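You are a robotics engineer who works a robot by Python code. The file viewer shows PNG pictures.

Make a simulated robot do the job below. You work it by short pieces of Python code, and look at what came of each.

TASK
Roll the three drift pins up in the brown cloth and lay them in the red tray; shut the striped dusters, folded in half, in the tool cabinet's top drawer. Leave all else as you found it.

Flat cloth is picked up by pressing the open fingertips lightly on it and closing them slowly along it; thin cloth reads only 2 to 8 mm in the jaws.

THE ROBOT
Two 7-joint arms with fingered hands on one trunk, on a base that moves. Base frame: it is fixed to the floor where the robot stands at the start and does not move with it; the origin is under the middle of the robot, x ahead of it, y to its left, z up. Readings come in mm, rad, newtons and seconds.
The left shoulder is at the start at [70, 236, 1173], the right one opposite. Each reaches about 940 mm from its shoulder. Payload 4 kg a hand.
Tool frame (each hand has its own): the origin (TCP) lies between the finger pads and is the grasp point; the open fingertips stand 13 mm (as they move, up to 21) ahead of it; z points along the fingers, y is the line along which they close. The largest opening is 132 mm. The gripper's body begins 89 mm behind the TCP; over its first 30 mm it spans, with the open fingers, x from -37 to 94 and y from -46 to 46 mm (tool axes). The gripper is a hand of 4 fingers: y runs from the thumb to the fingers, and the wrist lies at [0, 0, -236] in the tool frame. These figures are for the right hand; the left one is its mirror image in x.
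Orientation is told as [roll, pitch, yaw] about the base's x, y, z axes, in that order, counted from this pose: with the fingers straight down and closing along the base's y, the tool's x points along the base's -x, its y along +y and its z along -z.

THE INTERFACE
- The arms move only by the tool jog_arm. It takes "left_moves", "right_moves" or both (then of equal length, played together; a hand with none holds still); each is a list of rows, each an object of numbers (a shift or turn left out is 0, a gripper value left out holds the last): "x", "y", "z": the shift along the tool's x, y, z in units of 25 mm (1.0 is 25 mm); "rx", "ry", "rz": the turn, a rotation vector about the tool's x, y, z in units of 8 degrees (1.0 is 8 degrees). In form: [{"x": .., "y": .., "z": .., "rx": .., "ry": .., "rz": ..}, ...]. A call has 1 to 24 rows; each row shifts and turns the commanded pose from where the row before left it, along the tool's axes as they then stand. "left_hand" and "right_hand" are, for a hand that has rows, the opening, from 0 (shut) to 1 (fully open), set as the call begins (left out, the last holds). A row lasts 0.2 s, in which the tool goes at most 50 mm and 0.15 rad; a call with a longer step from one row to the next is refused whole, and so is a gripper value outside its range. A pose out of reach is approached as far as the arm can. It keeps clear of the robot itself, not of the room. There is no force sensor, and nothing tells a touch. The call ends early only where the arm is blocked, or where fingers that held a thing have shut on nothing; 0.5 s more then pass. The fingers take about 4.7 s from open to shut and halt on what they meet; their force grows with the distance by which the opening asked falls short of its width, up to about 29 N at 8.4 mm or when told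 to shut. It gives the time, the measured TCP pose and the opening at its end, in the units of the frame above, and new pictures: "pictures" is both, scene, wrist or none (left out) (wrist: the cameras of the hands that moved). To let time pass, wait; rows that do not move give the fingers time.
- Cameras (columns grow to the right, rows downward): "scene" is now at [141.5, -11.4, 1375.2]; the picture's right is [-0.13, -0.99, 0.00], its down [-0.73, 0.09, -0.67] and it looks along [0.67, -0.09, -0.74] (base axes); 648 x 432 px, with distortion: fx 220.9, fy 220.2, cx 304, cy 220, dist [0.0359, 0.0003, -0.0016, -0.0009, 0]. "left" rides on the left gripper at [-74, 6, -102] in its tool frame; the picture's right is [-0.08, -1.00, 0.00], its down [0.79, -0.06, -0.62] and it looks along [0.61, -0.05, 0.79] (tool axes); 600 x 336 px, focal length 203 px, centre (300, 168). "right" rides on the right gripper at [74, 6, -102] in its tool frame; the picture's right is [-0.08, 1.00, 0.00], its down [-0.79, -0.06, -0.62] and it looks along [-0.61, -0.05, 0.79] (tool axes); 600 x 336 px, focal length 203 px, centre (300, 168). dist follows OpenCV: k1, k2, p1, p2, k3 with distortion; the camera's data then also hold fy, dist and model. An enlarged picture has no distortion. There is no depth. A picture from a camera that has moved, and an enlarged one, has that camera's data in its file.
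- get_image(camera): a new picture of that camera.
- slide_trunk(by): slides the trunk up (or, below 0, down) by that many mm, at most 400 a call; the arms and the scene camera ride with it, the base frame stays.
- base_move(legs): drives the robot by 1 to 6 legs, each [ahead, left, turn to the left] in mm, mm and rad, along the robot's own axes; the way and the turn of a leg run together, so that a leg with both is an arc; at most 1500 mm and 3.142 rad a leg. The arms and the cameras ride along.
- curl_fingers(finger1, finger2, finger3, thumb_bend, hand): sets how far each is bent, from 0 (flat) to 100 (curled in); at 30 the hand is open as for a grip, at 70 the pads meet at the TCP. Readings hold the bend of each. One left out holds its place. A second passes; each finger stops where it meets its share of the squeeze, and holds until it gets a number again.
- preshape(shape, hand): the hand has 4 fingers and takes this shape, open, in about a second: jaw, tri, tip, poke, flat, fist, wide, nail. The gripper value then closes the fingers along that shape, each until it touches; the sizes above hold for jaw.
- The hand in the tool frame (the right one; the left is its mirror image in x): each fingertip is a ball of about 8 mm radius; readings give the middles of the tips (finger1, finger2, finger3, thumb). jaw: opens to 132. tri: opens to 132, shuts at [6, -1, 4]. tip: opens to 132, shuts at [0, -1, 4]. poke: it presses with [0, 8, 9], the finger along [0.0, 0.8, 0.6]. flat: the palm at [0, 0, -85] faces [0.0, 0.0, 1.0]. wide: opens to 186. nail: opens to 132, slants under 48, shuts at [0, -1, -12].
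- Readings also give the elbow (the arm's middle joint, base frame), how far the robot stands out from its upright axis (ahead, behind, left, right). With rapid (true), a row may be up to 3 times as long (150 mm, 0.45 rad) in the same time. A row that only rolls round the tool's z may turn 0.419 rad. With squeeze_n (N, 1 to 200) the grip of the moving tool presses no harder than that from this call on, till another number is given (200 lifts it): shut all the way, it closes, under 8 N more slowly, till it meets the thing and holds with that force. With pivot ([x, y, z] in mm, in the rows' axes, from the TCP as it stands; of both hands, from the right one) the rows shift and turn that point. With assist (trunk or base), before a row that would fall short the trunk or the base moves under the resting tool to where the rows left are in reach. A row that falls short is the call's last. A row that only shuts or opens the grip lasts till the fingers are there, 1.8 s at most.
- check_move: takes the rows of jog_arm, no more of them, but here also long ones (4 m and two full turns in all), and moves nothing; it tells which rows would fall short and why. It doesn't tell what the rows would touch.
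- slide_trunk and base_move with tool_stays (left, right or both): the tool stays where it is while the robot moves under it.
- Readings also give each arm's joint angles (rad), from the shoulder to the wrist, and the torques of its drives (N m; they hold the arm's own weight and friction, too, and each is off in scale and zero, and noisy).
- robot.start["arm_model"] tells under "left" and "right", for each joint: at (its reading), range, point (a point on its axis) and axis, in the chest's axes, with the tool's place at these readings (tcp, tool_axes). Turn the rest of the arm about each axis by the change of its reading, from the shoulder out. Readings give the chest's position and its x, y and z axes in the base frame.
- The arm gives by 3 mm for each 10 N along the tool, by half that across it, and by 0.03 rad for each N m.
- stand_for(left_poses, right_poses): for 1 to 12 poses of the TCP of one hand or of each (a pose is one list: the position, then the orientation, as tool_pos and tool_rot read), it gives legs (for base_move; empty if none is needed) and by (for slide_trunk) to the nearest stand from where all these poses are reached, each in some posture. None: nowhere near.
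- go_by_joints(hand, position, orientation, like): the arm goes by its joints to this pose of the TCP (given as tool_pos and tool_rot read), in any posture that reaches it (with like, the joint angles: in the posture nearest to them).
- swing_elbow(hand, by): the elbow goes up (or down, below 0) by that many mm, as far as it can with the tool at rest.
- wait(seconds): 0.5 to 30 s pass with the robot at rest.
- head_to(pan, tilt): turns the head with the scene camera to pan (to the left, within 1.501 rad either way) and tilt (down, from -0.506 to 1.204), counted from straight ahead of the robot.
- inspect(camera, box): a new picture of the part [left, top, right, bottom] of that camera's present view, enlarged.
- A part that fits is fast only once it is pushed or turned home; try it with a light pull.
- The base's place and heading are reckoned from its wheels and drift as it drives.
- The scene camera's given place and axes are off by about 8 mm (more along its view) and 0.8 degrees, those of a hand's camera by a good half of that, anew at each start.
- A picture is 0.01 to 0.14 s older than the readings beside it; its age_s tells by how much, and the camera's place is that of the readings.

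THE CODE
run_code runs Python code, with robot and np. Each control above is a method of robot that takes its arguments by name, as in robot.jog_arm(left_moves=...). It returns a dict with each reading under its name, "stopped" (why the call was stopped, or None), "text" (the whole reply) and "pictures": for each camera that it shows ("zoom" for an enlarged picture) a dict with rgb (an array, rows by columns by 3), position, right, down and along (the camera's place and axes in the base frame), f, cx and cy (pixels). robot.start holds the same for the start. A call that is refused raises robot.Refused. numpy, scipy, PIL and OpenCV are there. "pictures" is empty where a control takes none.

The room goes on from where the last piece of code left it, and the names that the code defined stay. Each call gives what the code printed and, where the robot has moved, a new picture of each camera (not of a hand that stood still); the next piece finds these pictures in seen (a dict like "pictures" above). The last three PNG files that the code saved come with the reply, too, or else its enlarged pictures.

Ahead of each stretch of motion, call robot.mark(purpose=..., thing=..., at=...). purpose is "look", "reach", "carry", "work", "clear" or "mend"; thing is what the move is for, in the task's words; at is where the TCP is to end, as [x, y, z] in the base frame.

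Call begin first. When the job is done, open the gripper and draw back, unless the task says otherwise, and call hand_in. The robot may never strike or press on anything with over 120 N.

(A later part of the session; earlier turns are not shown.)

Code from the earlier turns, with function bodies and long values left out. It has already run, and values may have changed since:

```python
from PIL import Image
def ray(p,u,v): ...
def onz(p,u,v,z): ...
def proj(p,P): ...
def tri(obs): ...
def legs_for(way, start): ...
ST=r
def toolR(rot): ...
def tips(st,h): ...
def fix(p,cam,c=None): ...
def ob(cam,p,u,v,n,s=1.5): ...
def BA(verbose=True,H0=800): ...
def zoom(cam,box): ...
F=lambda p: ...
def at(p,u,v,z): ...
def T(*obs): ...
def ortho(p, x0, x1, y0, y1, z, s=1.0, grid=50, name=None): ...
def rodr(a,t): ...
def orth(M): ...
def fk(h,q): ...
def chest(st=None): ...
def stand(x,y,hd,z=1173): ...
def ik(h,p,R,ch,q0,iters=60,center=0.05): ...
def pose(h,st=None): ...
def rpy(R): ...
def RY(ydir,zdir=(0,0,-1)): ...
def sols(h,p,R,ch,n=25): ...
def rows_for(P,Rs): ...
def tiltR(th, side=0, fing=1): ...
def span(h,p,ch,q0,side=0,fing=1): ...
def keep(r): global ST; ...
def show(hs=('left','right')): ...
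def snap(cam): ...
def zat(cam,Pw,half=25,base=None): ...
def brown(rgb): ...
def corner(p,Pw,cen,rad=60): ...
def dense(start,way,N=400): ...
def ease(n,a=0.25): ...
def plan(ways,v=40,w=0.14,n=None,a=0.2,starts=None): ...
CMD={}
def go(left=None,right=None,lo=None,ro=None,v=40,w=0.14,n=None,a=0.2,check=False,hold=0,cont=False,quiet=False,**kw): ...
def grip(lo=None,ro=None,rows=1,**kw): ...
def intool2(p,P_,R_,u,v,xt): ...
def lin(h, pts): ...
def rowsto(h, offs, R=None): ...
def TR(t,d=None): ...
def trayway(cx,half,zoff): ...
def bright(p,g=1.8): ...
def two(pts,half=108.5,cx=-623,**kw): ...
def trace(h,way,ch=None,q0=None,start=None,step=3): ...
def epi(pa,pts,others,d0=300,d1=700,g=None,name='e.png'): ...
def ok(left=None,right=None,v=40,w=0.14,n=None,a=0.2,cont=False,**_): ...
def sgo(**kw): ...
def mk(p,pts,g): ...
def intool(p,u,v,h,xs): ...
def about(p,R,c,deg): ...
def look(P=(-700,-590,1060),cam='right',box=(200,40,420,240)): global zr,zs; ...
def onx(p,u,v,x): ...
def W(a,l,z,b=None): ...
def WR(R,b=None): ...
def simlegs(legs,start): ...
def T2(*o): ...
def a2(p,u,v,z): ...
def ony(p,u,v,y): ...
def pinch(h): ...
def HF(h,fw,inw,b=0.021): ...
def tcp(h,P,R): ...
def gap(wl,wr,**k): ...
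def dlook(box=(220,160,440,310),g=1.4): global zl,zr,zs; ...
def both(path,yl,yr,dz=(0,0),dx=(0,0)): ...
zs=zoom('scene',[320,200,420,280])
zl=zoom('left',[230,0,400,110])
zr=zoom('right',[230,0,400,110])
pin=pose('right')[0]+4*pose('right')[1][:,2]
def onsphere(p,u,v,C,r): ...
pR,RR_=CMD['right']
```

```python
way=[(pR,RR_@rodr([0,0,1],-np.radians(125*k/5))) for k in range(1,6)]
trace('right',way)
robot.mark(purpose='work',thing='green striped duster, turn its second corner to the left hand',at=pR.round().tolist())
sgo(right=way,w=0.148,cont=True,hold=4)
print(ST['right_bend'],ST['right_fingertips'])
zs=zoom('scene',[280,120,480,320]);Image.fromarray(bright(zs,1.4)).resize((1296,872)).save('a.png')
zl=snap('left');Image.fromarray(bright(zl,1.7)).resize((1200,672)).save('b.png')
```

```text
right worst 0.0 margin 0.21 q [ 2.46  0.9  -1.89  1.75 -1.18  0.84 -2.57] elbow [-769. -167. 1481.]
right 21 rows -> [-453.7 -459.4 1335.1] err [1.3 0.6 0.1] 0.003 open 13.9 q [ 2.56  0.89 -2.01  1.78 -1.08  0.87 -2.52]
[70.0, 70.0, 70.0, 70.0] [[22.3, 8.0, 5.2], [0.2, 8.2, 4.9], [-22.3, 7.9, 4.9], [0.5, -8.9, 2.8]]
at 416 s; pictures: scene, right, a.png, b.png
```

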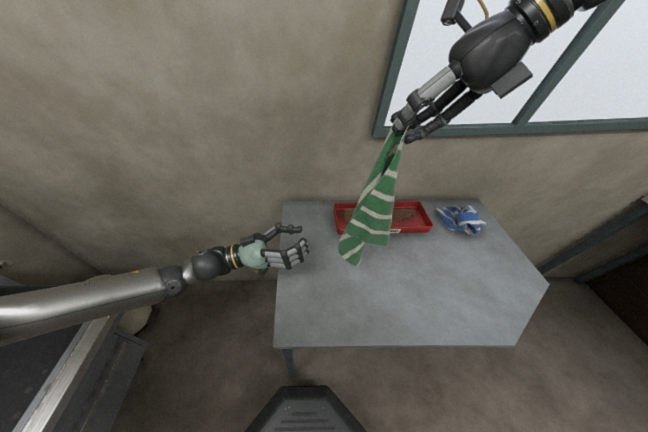

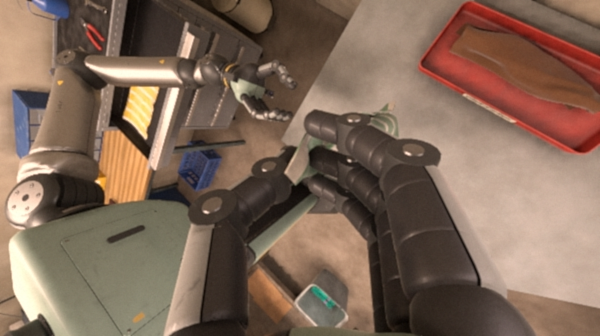

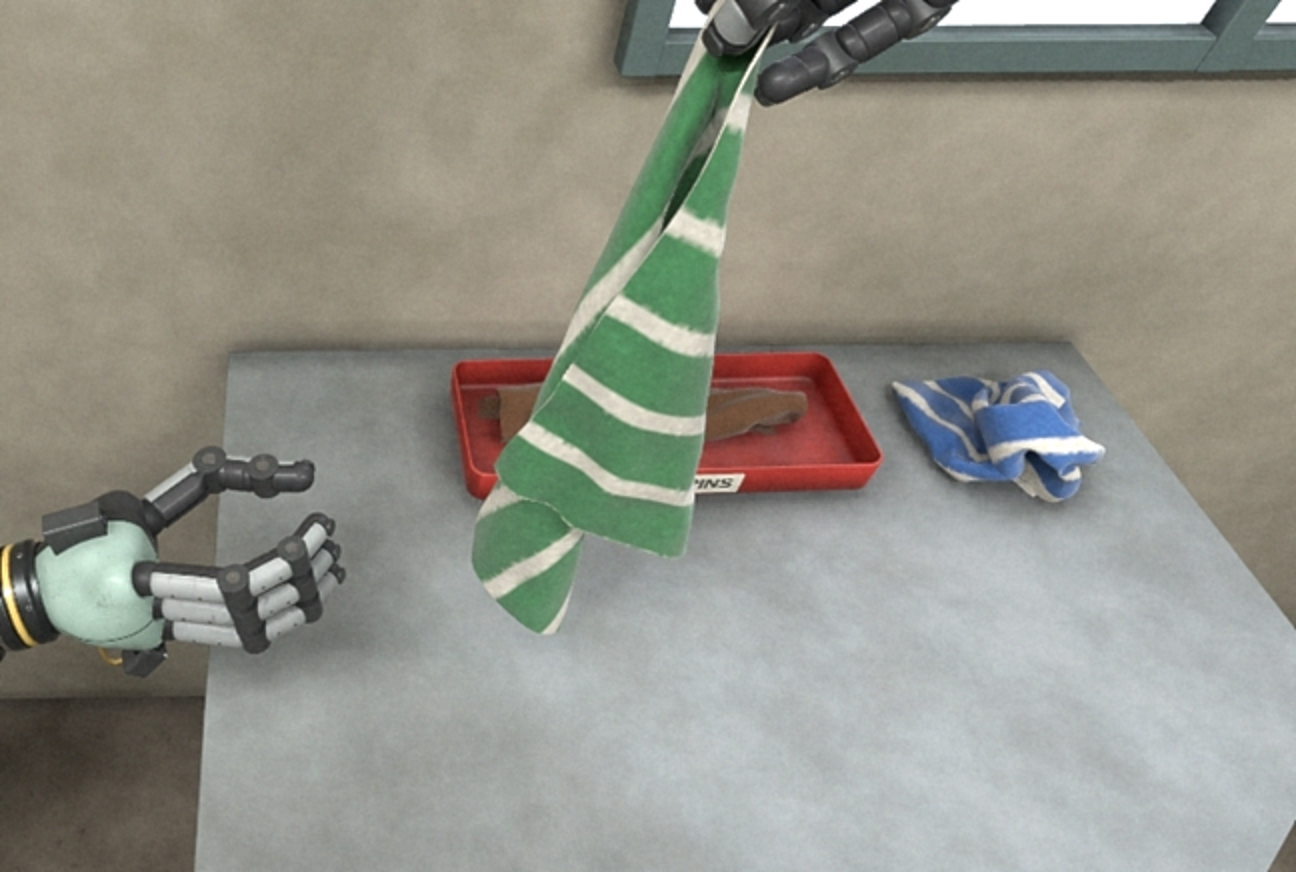

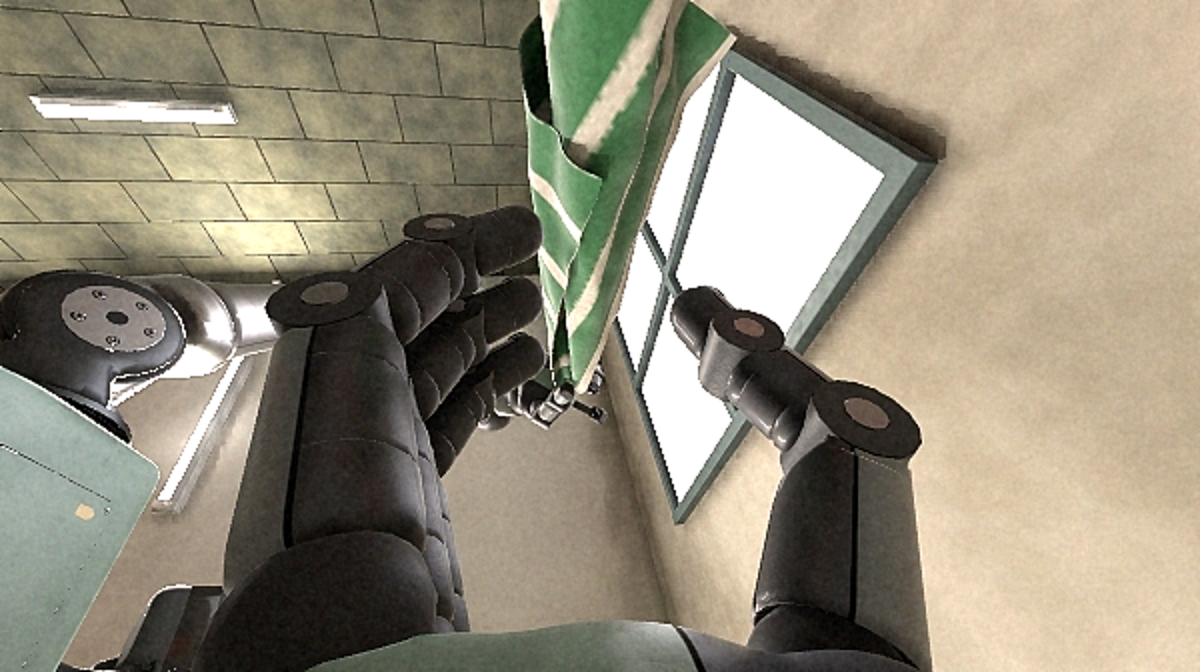

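```python
zs=zoom('scene',[310,200,400,270]);zl=zoom('left',[220,20,390,150])
Image.fromarray(bright(zs,1.4)).resize((1296,872)).save('a.png');Image.fromarray(bright(zl,1.5)).resize((1200,672)).save('b.png')
```

```text
at 418 s; pictures: a.png, b.png
```

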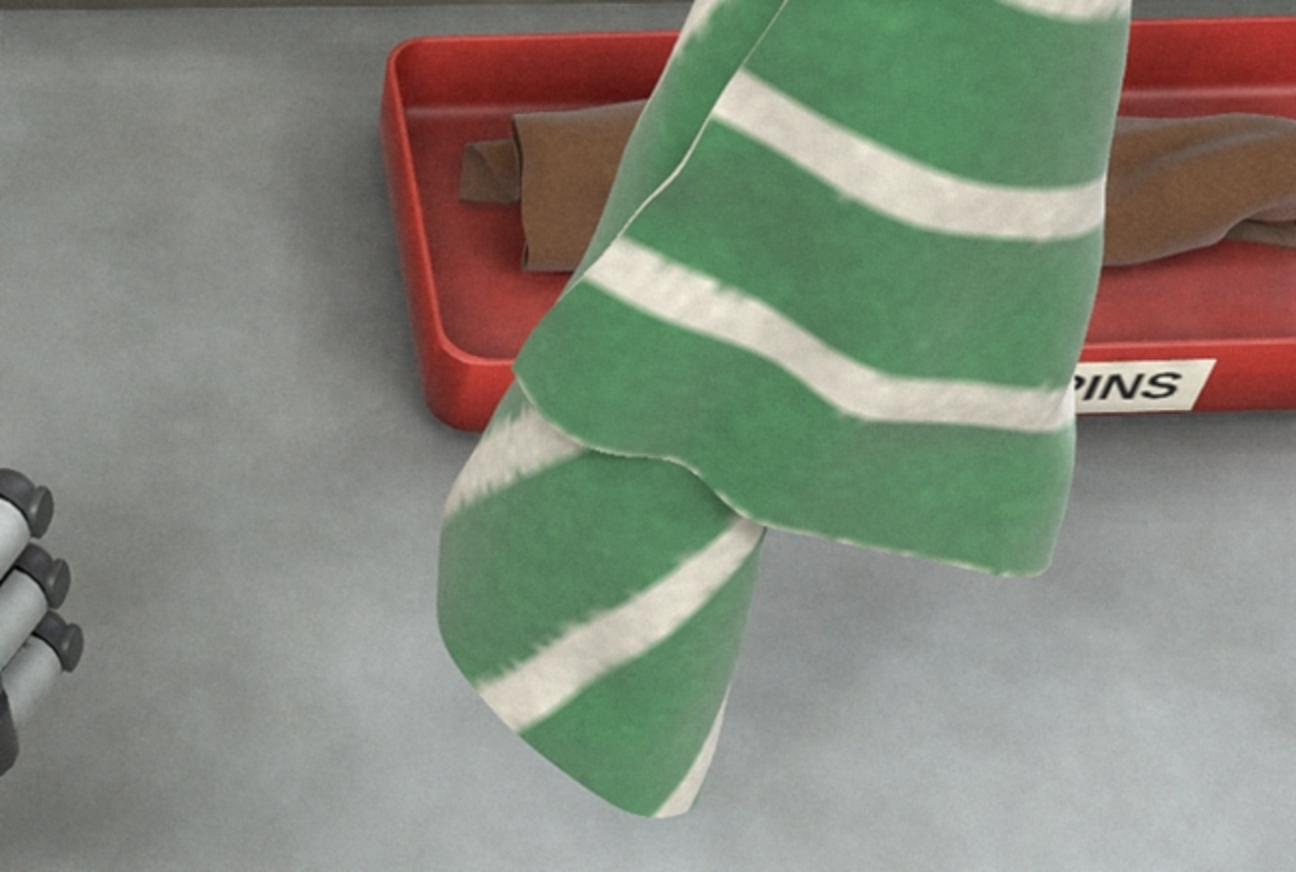

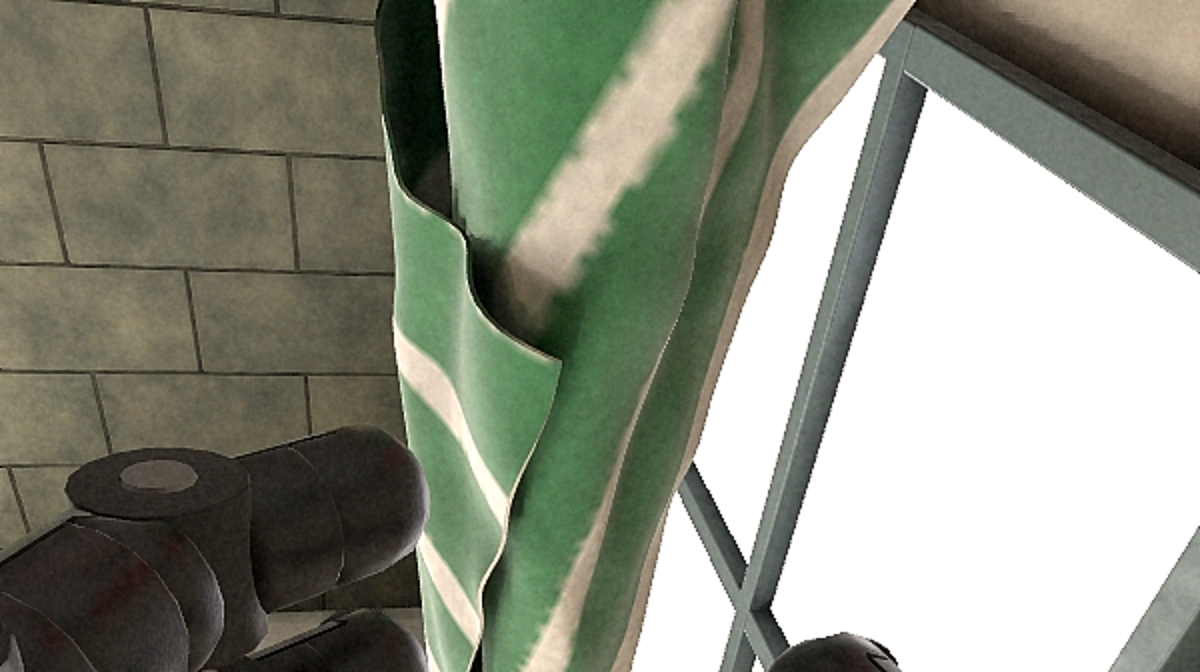

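```python
zf=zat('scene',pose('left')[0],half=24);Image.fromarray(bright(zf,1.4)).resize((1296,872)).save('a.png')
print([(proj(F(zf),t)*2).round(0) for t in tips(ST,'left')],zf['f'],zs['f'])
epi(zs,[(513/2,368/2),(590/2,448/2),(680/2,463/2),(750/2,522/2),(470/2,480/2)],[zl],d0=560,d1=760,g={'scene':1.3,'left':1.5})
```

```text
[array([756., 692.]), array([731., 593.]), array([706., 487.]), array([640., 281.])] 1991.4 1374.2
at 418 s; pictures: a.png, e.png
```

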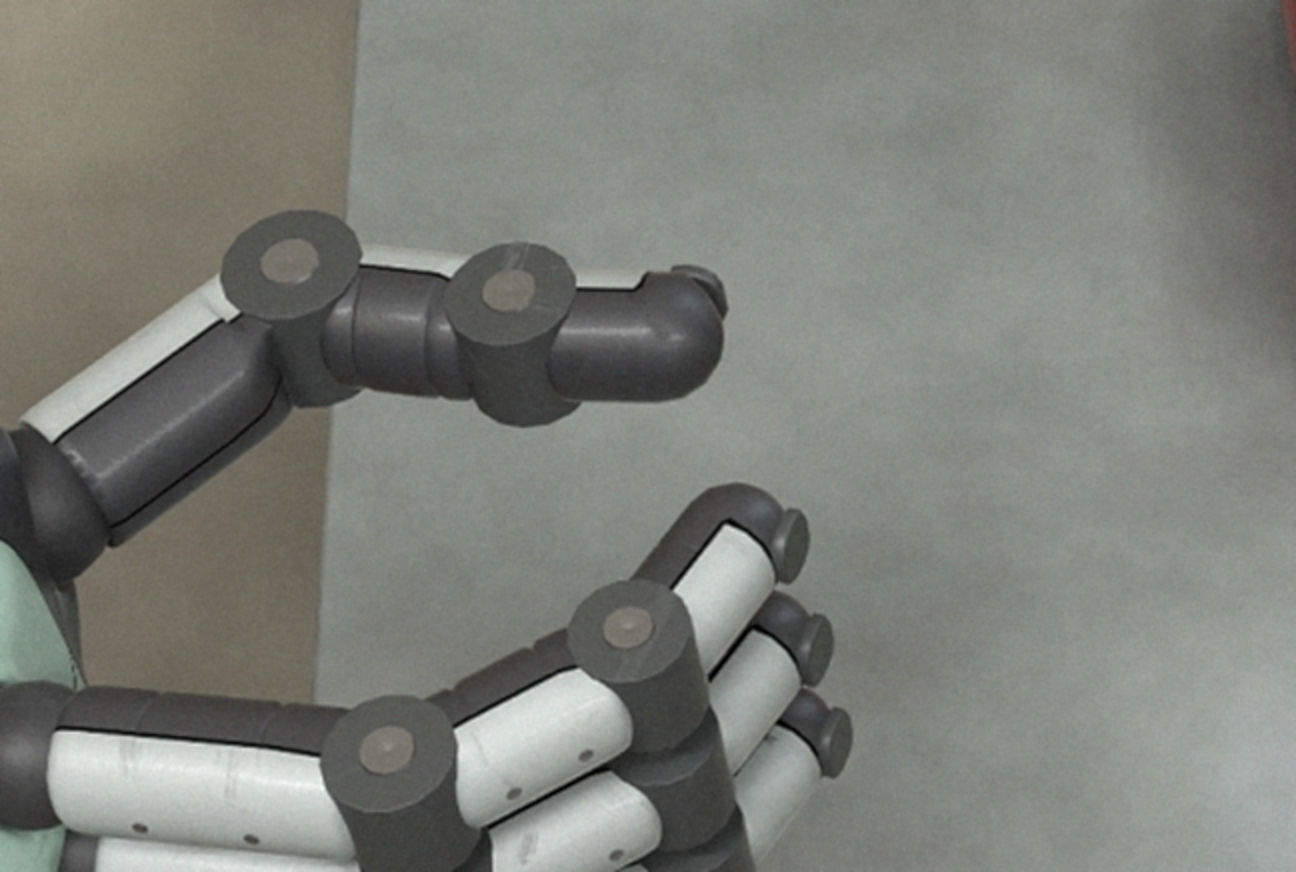

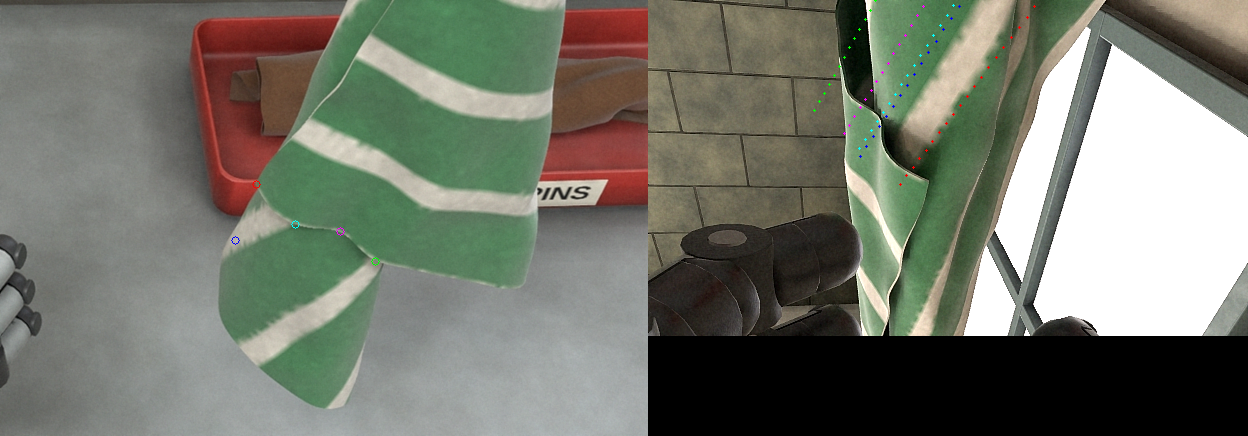

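```python
du,dv=18,38
pts={}
for nm,a,b_ in (('C',(513,368),(561,361)),('h1',(590,448),(475,305)),('h2',(680,463),(463,235)),('h3',(750,522),(403,190)),('s1',(600,255),(508,515)),('s2',(726,92),(481,630)),('lobe',(490,470),(585,200))):
    P,e=T2((zs,a[0]-du,a[1]-dv),(zl,*b_));pts[nm]=P;print(nm,P.round(1),e)
pin=pose('right')[0]+4*pose('right')[1][:,2];print(np.linalg.norm(pts['C']-pin))
zs_=dict(zs);zs_['cx']=zs['cx']+du/2;zs_['cy']=zs['cy']+dv/2
epi(zs_,[(455/2,500/2),(520/2,425/2),(565/2,445/2),(500/2,710/2),(760/2,530/2)],[zl],d0=560,d1=800,g={'scene':1.3,'left':1.5})
```

```text
C [-388.9 -448.9 1083.7] [0.4 0.4]
h1 [-402.3 -432.7 1078.4] [0.3 0.3]
h2 [-421.6 -432.3 1072.5] [0.1 0.1]
h3 [-434.2 -420.6 1068.3] [0.3 0.3]
s1 [-398.9 -441.7 1125.7] [0.3 0.3]
s2 [-413.7 -438.4 1171.9] [0.2 0.2]
lobe [-387.3 -448.9 1052.4] [1.2 1.2]
256.1490469031197
at 418 s; pictures: e.png
```

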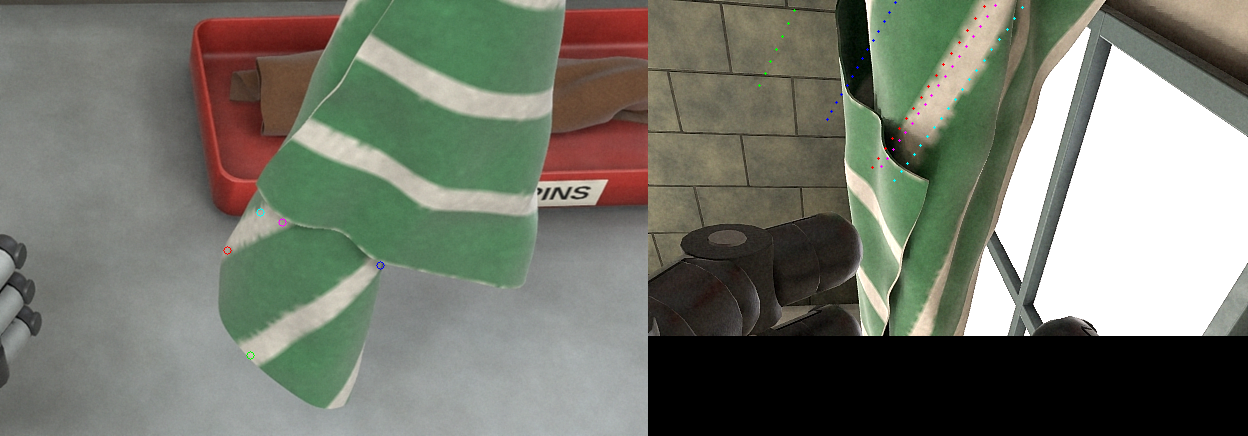

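```python
Rw=RY((0.09,0.73,0.66),(-0.62,-0.49,0.62))
def by_thumb(P,R,op=30): return np.array(P,float)+(op/2+8)*R[:,1]-3.5*R[:,2]
t1=by_thumb((-404,-443,1050),Rw)
wl=[(t1-55*Rw[:,2],Rw),(t1,Rw)];trace('left',wl)
robot.mark(purpose='reach',thing='green striped duster, second corner',at=[-408,-440,1098])
sgo(left=wl,lo=30,v=18,w=0.13,cont=True,hold=2)
print(tips(ST,'left').round(0))
look((-410,-440,1075),'left',(200,40,420,240))
```

```text
left worst 0.0 margin 0.57 q [ 0.24  0.32 -1.16  1.64  0.54  0.64 -0.09] elbow [  37. -120.  974.]
left 15 rows -> [-400.7 -424.  1063.3] err [-0.9  0.4  0. ] 0.005 open 29.6 q [ 0.39  0.35 -1.39  1.62  0.81  0.57  0.04]
[[-421. -399. 1073.]
 [-401. -409. 1082.]
 [-384. -421. 1092.]
 [-405. -444. 1049.]]
at 422 s; pictures: scene, left, a.png, b.png
```

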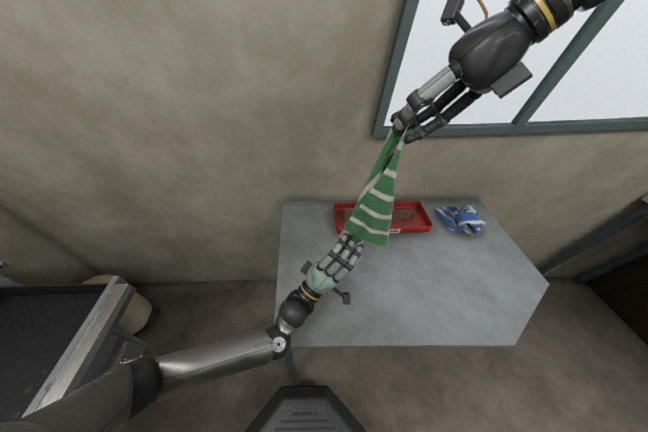

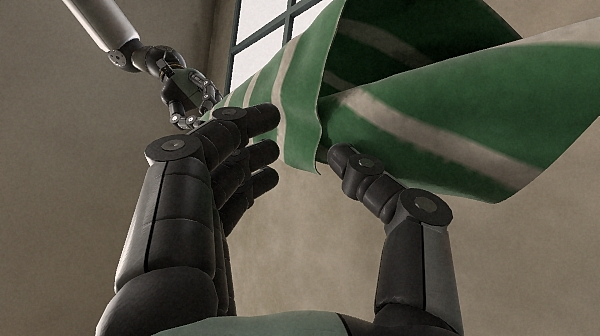

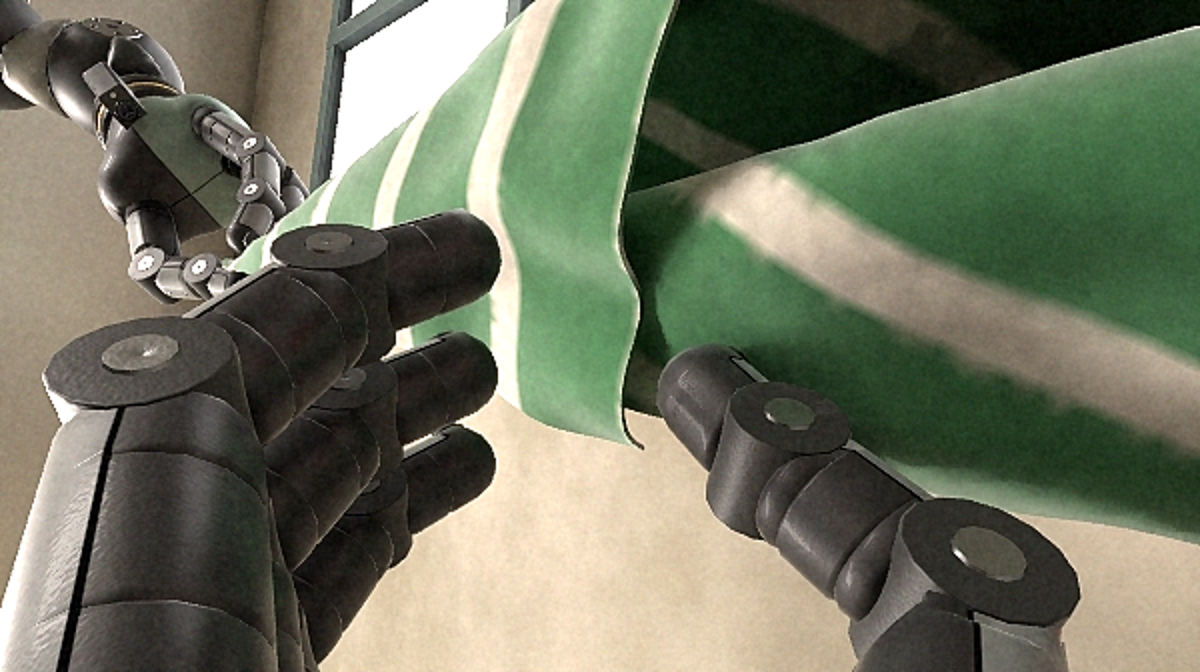

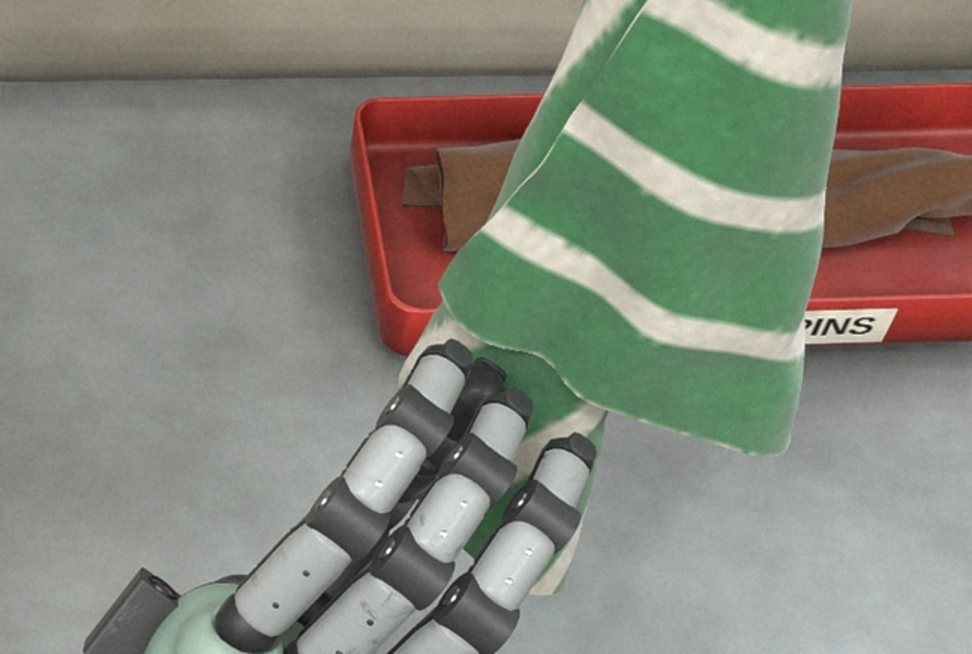

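```python
pr=np.array([(proj(F(zs),t)*1.5) for t in tips(ST,'left')]);print(pr.round(0))
act=np.array([(566,456),(505,411),(446,362),(484,380)]);print((act-pr).round(0));du,dv=(act-pr).mean(0)
for nm,a,b_ in (('C',(440,287),(643,447)),('h1',(488,343),(626,380)),('h2',(545,353),(638,290)),('s1',(493,218),(510,400)),('h3',(590,403),(622,220))):
    P,e=T((zs,(a[0]-du)/1.5,(a[1]-dv)/1.5),(zr,b_[0]/2,b_[1]/2));pts[nm]=P;print(nm,P.round(1),e,(P-tips(ST,'left')[3])@np.array([[0.89,-0.46,0],[0.43,0.88,0.19],[-0.09,-0.17,0.98]]).T)
```

```text
[[552. 440.]
 [486. 396.]
 [425. 346.]
 [464. 369.]]
[[14. 16.]
 [19. 15.]
 [21. 16.]
 [20. 11.]]
C [-392.  -460.1 1079.3] [1.6 1.6] [19.445 -2.767 30.853]
h1 [-405.2 -442.5 1071.9] [1.5 1.5] [-0.417  5.574 21.852]
h2 [-422.9 -439.5 1069.5] [1.4 1.4] [-17.595   0.167  20.609]
s1 [-400.2 -452.  1119.8] [0.4 0.4] [ 8.421  8.488 69.995]
h3 [-433.4 -424.8 1063.3] [0.5 0.5] [-33.658   7.465  12.918]
at 422 s; pictures: none, as the robot has not moved
```

```python
n_=np.array([0.43,0.88,0.19]);u_=np.array([-0.09,-0.17,0.98]);t_=np.array([0.89,-0.46,0])
t2=CMD['left'][0]-22*n_+4*u_-1*t_
sgo(left=[(t2,Rw)],v=9,cont=True,hold=1)
look((-415,-455,1075),'left',(200,40,420,240))
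```

```text
left 4 rows -> [-411.3 -443.5 1062.4] err [-0.8  0.4 -0.6] 0.005 open 29.6 q [ 0.41  0.3  -1.36  1.55  0.79  0.58  0.07]
at 424 s; pictures: scene, left, a.png, b.png
```

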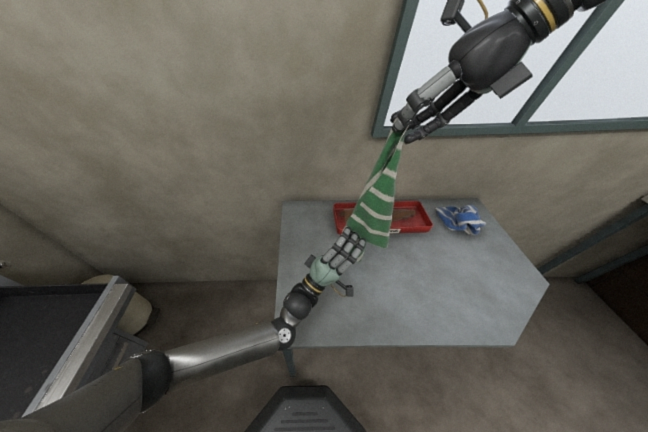

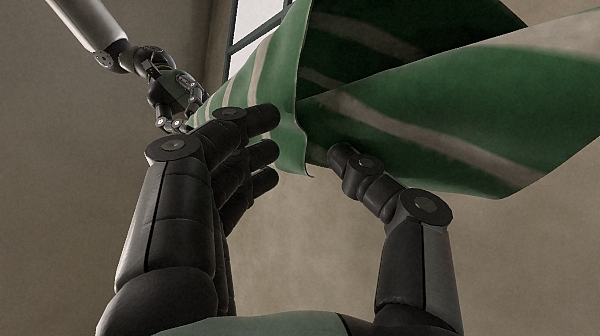

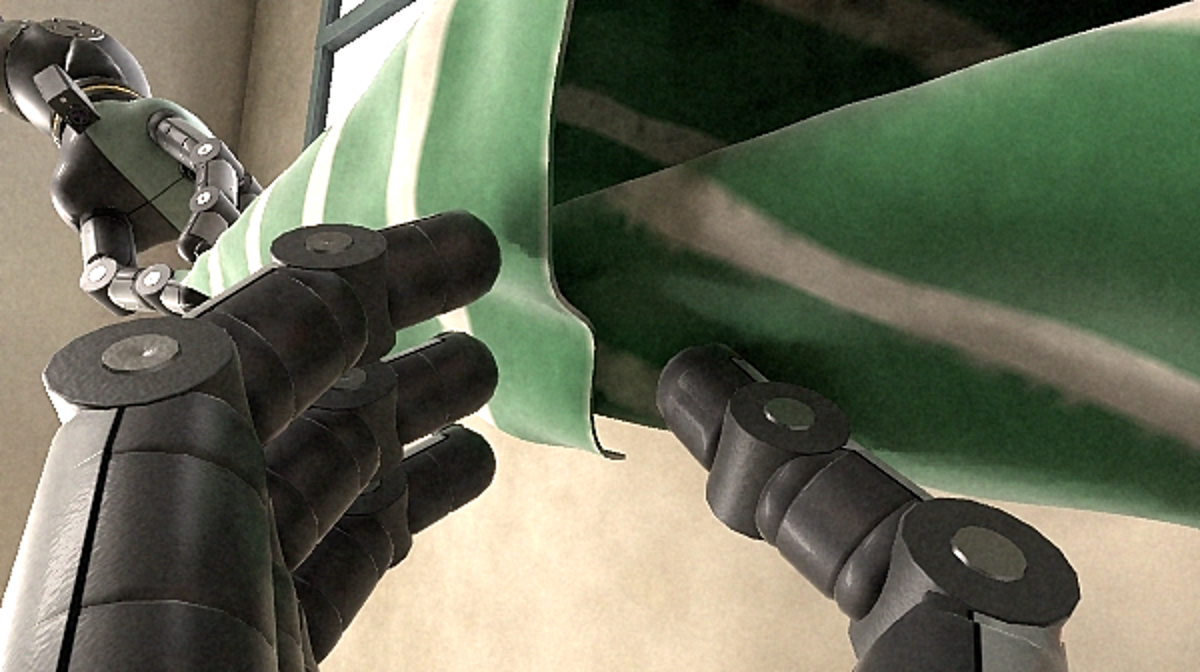

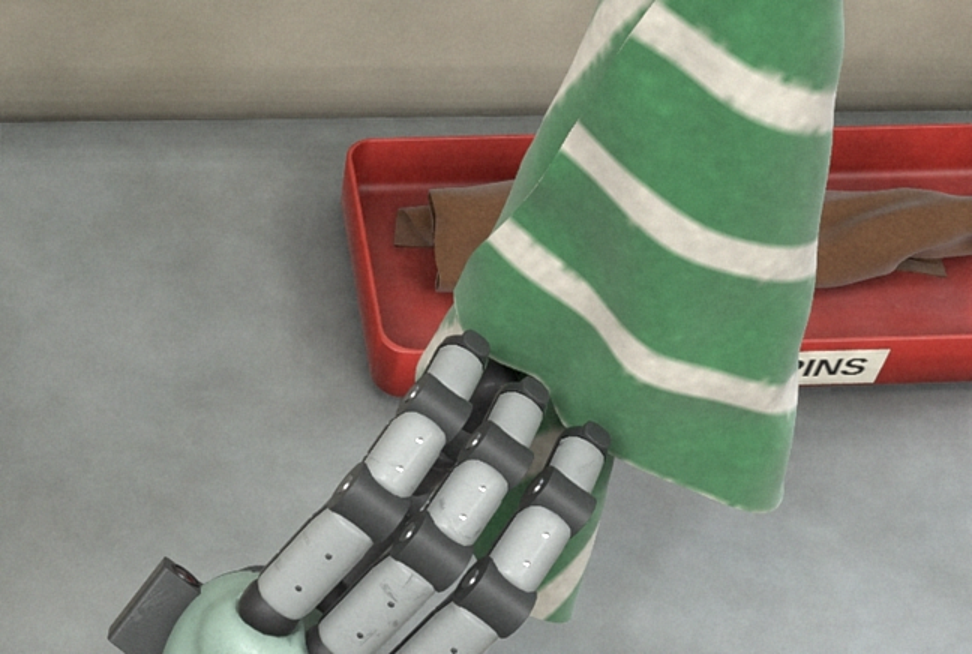

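```python
t3=CMD['left'][0]-4*n_+30*u_-5*t_
sgo(left=[(t3,Rw)],v=9,cont=True,hold=1)
look((-415,-455,1085),'left',(200,60,420,260))
```

```text
left 5 rows -> [-420.5 -449.3 1091.5] err [-1.1  1.  -0.1] 0.003 open 29.6 q [ 0.46  0.31 -1.38  1.61  0.78  0.49  0.05]
at 427 s; pictures: scene, left, a.png, b.png
```

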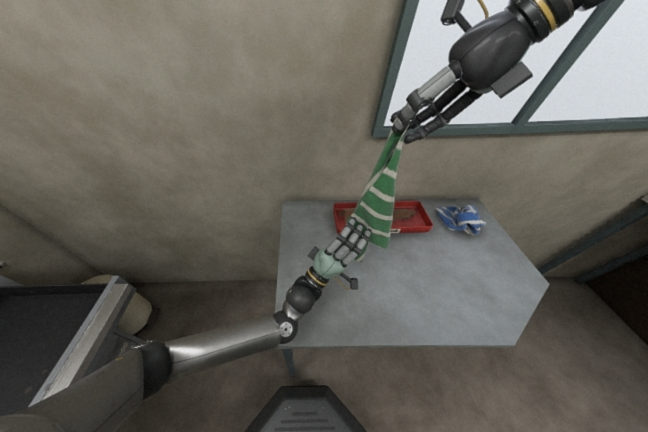

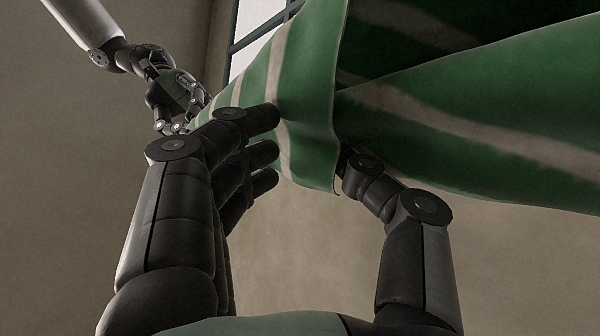

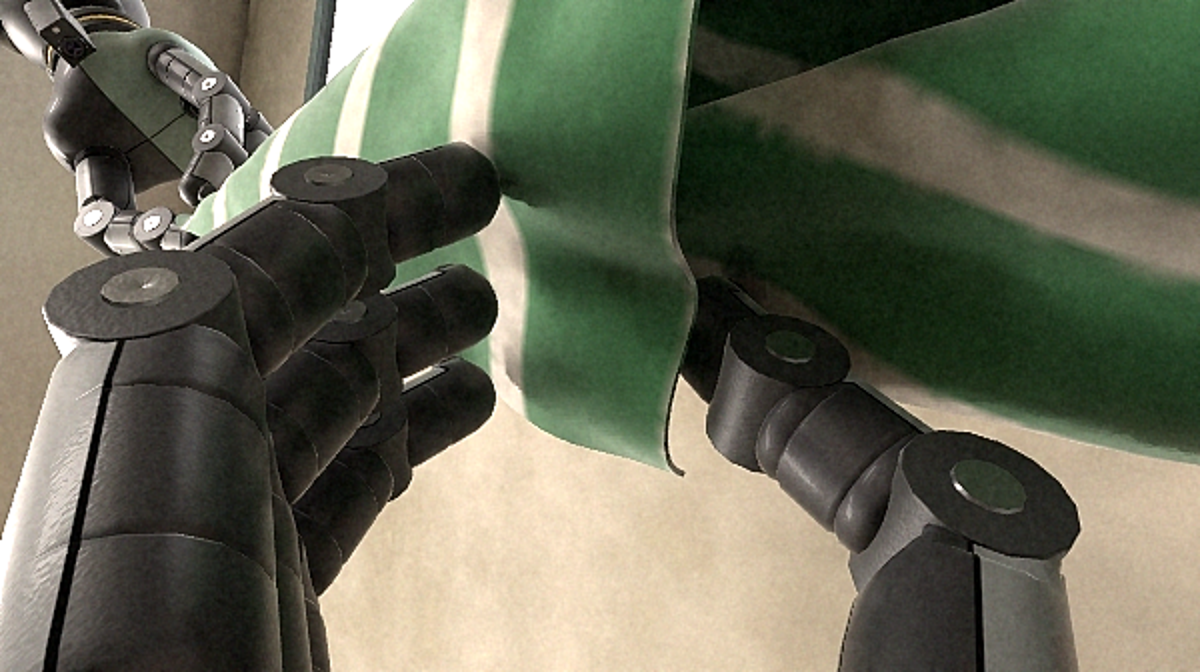

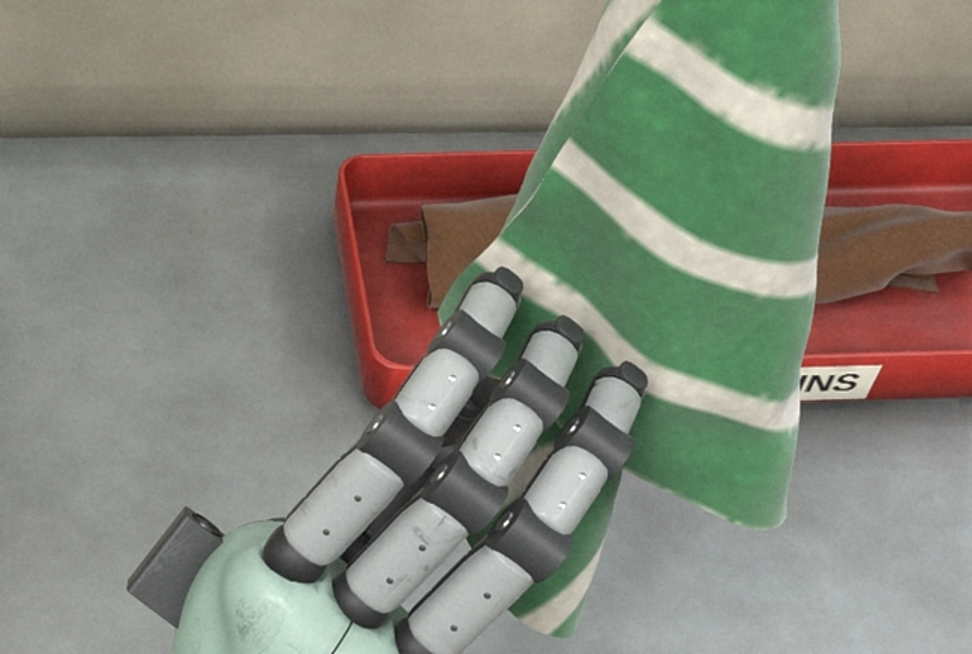

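```python
pinch('left')
look((-415,-455,1085),'left',(200,60,420,260))
print(np.linalg.norm(pose('left')[0]+4*pose('left')[1][:,2]-pose('right')[0]-4*pose('right')[1][:,2]))
```

```text
left [70.0, 70.0, 70.0, 70.0] [[-22.8, 8.4, 5.9], [0.5, 9.2, 4.1], [23.0, 8.9, 6.2], [0.2, -7.8, 2.2]] gap 17.1
239.89219307282872
at 429 s; pictures: scene, left, a.png, b.png
```

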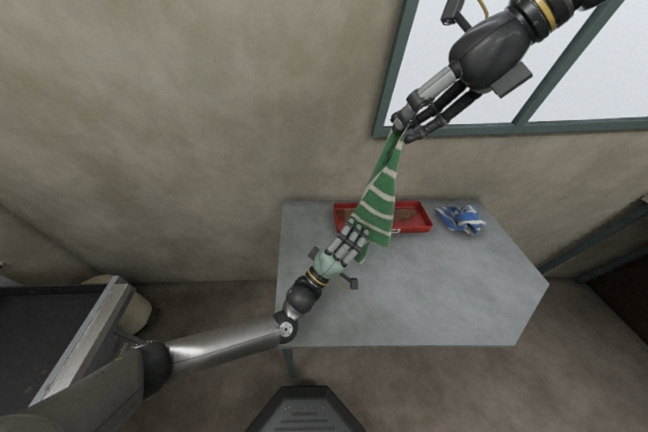

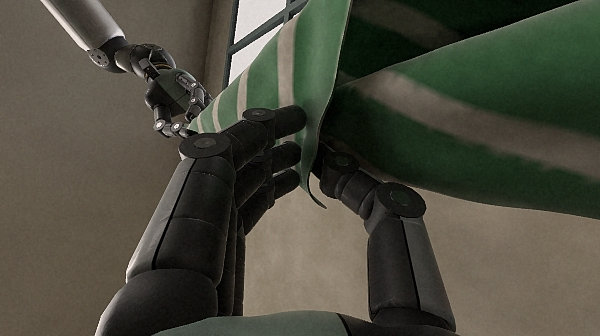

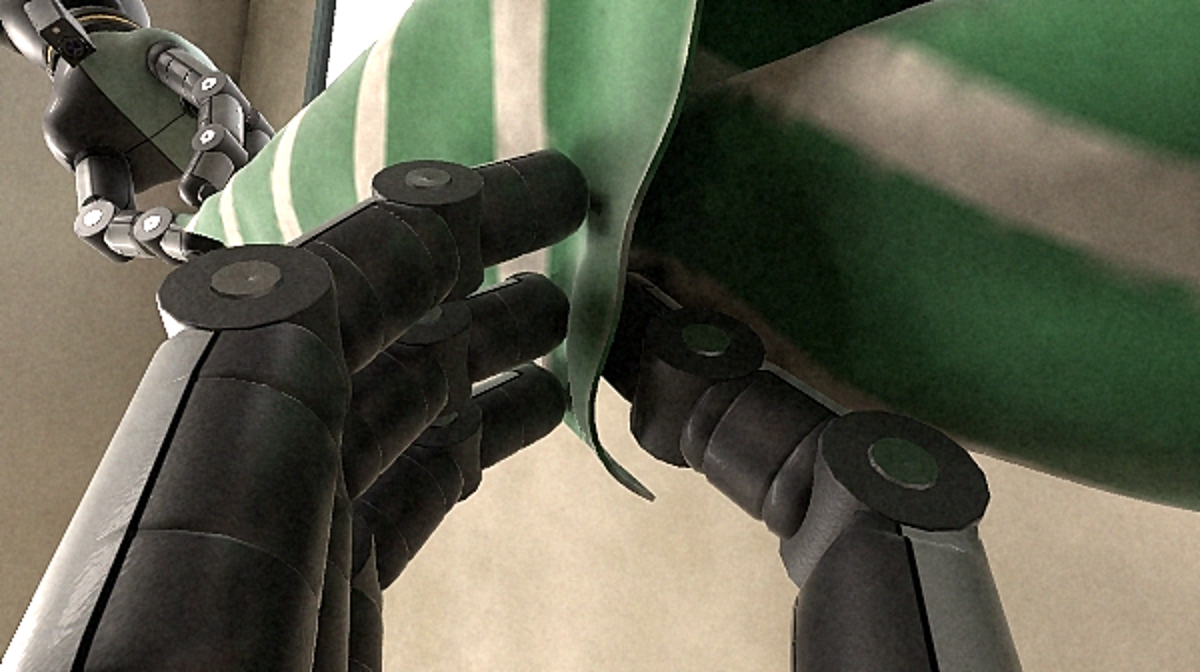

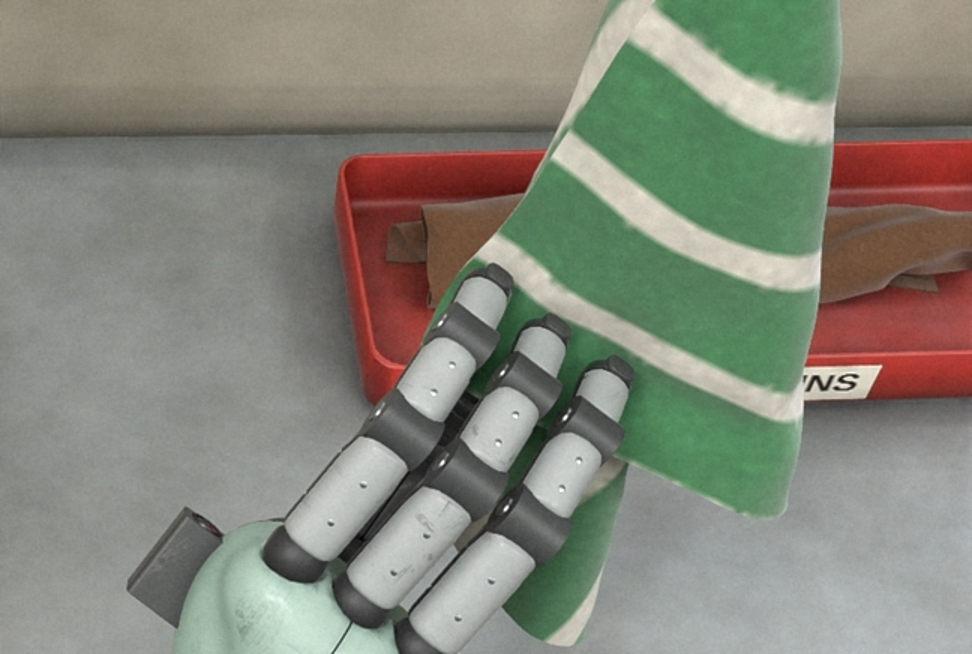

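```python
def HW(h,fw,inw,b=None): return WR(HF(h,fw,inw,0),b)
pR,RR_=CMD['right']
RLc,RRc=HW('left',8,38),HW('right',8,36)
wl=[((-345,-420,1125),RY((0.05,0.95,0.3),(-0.9,-0.35,0.25))),((-250,-422,1205),RY((0,1,0),(-0.92,-0.15,-0.35))),(tcp('left',W(480,98,1283),RLc),RLc)]
wr=[(pR+(2,8,-10),RR_@rodr([0,0,1],np.radians(42))),(pR+(14,22,-30),RR_@rodr([0,0,1],np.radians(84))),(tcp('right',W(480,-134,1290),RRc),RRc)]
print(gap(wl,wr,v=26,w=0.14));ql=trace('left',wl);qr=trace('right',wr);print(ok(left=wl,right=wr,cont=True))
for bx in (-186,-140):
  b=(bx,60,0.02);ch=stand(*b,z=1300);print(bx)
  for h,q,y,l_,inw in (('left',ql,168,98,38),('right',qr,-66,-134,36)):
    st=(W(480,l_,1285,b),HW(h,8,inw,b))
    q1=trace(h,[((480,y,1195),HF(h,5,25)),((400,y,1140),HF(h,0,20)),((290,y,1025),HF(h,-5,15))],ch=ch,q0=q,start=st)
    trace(h,[((370,y,930),HF(h,-15,8)),((420,y,882),HF(h,-22,3))],ch=ch,q0=q1,start=(np.array((290,y,1025.)),HF(h,-5,15)))
```

```text
[240. 239. 237. 234. 231. 227. 224. 220. 216. 211. 207. 205. 205. 208. 211. 217. 223. 229. 232.]
left worst 0.0 margin 0.28 q [ 2.12  0.95 -1.52  1.98 -1.14  0.64 -0.15] elbow [ 217. -223. 1421.]
right worst 0.0 margin 0.24 q [ 2.25  0.99 -1.65  1.96 -1.17  0.71 -0.22] elbow [-791. -177. 1434.]
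True
-186
left worst 0.0 margin 0.31 q [ 1.86  0.65 -1.88  1.92 -1.13  0.33 -0.27] elbow [ 161.  488. 1377.]
left worst 52.1 margin 0.0 q [ 1.56 -0.15 -2.57  0.58 -1.13  1.14 -0.75] elbow [ 221.  235. 1270.]
right worst 0.0 margin 0.29 q [ 1.87  0.74 -1.89  1.95 -1.16  0.34 -0.34] elbow [ 159. -382. 1374.]
right worst 23.6 margin 0.0 q [ 1.61 -0.04 -2.57  0.73 -1.04  1.07 -0.72] elbow [ 235. -136. 1288.]
-140
left worst 0.0 margin 0.32 q [ 1.86  0.71 -1.85  2.1  -1.14  0.28 -0.16] elbow [ 195.  506. 1374.]
left worst 0.0 margin 0.22 q [ 1.59 -0.   -2.31  0.83 -1.24  0.82 -0.76] elbow [ 274.  279. 1288.]
right worst 0.0 margin 0.29 q [ 1.87  0.81 -1.86  2.13 -1.17  0.29 -0.23] elbow [ 191. -400. 1370.]
right worst 0.0 margin 0.19 q [ 1.6   0.11 -2.26  0.92 -1.27  0.74 -0.8 ] elbow [ 283. -181. 1293.]
at 430 s; pictures: scene
```

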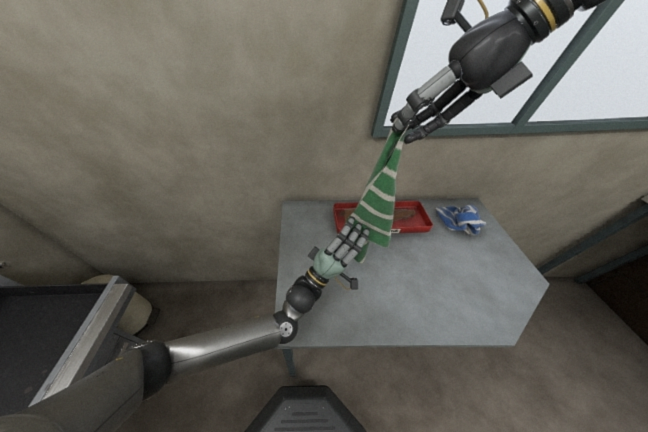

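```python
robot.mark(purpose='work',thing='green striped duster, spread it',at=W(480,-18,1285).round().tolist())
sgo(left=wl,right=wr,v=26,w=0.14,cont=True,hold=2)
zs=zoom('scene',[200,110,440,330]);Image.fromarray(bright(zs,1.4)).resize((1296,872)).save('a.png')
z1=zoom('right',[230,90,400,230]);z2=zoom('left',[230,90,400,230])
Image.fromarray(np.hstack([bright(z2,1.6),bright(z1,1.2)])).save('b.png')
print(ST['left_fingertips'],ST['right_fingertips'])
```

```text
left 20 rows -> [-186.9 -430.9 1286.1] err [-0.2  0.3 -0. ] 0.005 open 13.7 q [ 2.01  0.94 -1.36  1.99 -1.24  0.62 -0.16]
right 20 rows -> [-422.1 -424.6 1292.7] err [ 1.3  0.7 -0.5] 0.005 open 13.7 q [ 2.28  1.   -1.66  1.98 -1.15  0.71 -0.2 ]
[[-22.8, 8.4, 5.9], [0.5, 9.2, 4.1], [22.9, 8.2, 4.4], [-0.3, -8.5, 2.3]] [[22.3, 8.0, 5.2], [0.2, 8.2, 4.9], [-22.3, 7.9, 4.9], [0.5, -8.9, 2.8]]
at 437 s; pictures: scene, right, left, a.png, b.png
```

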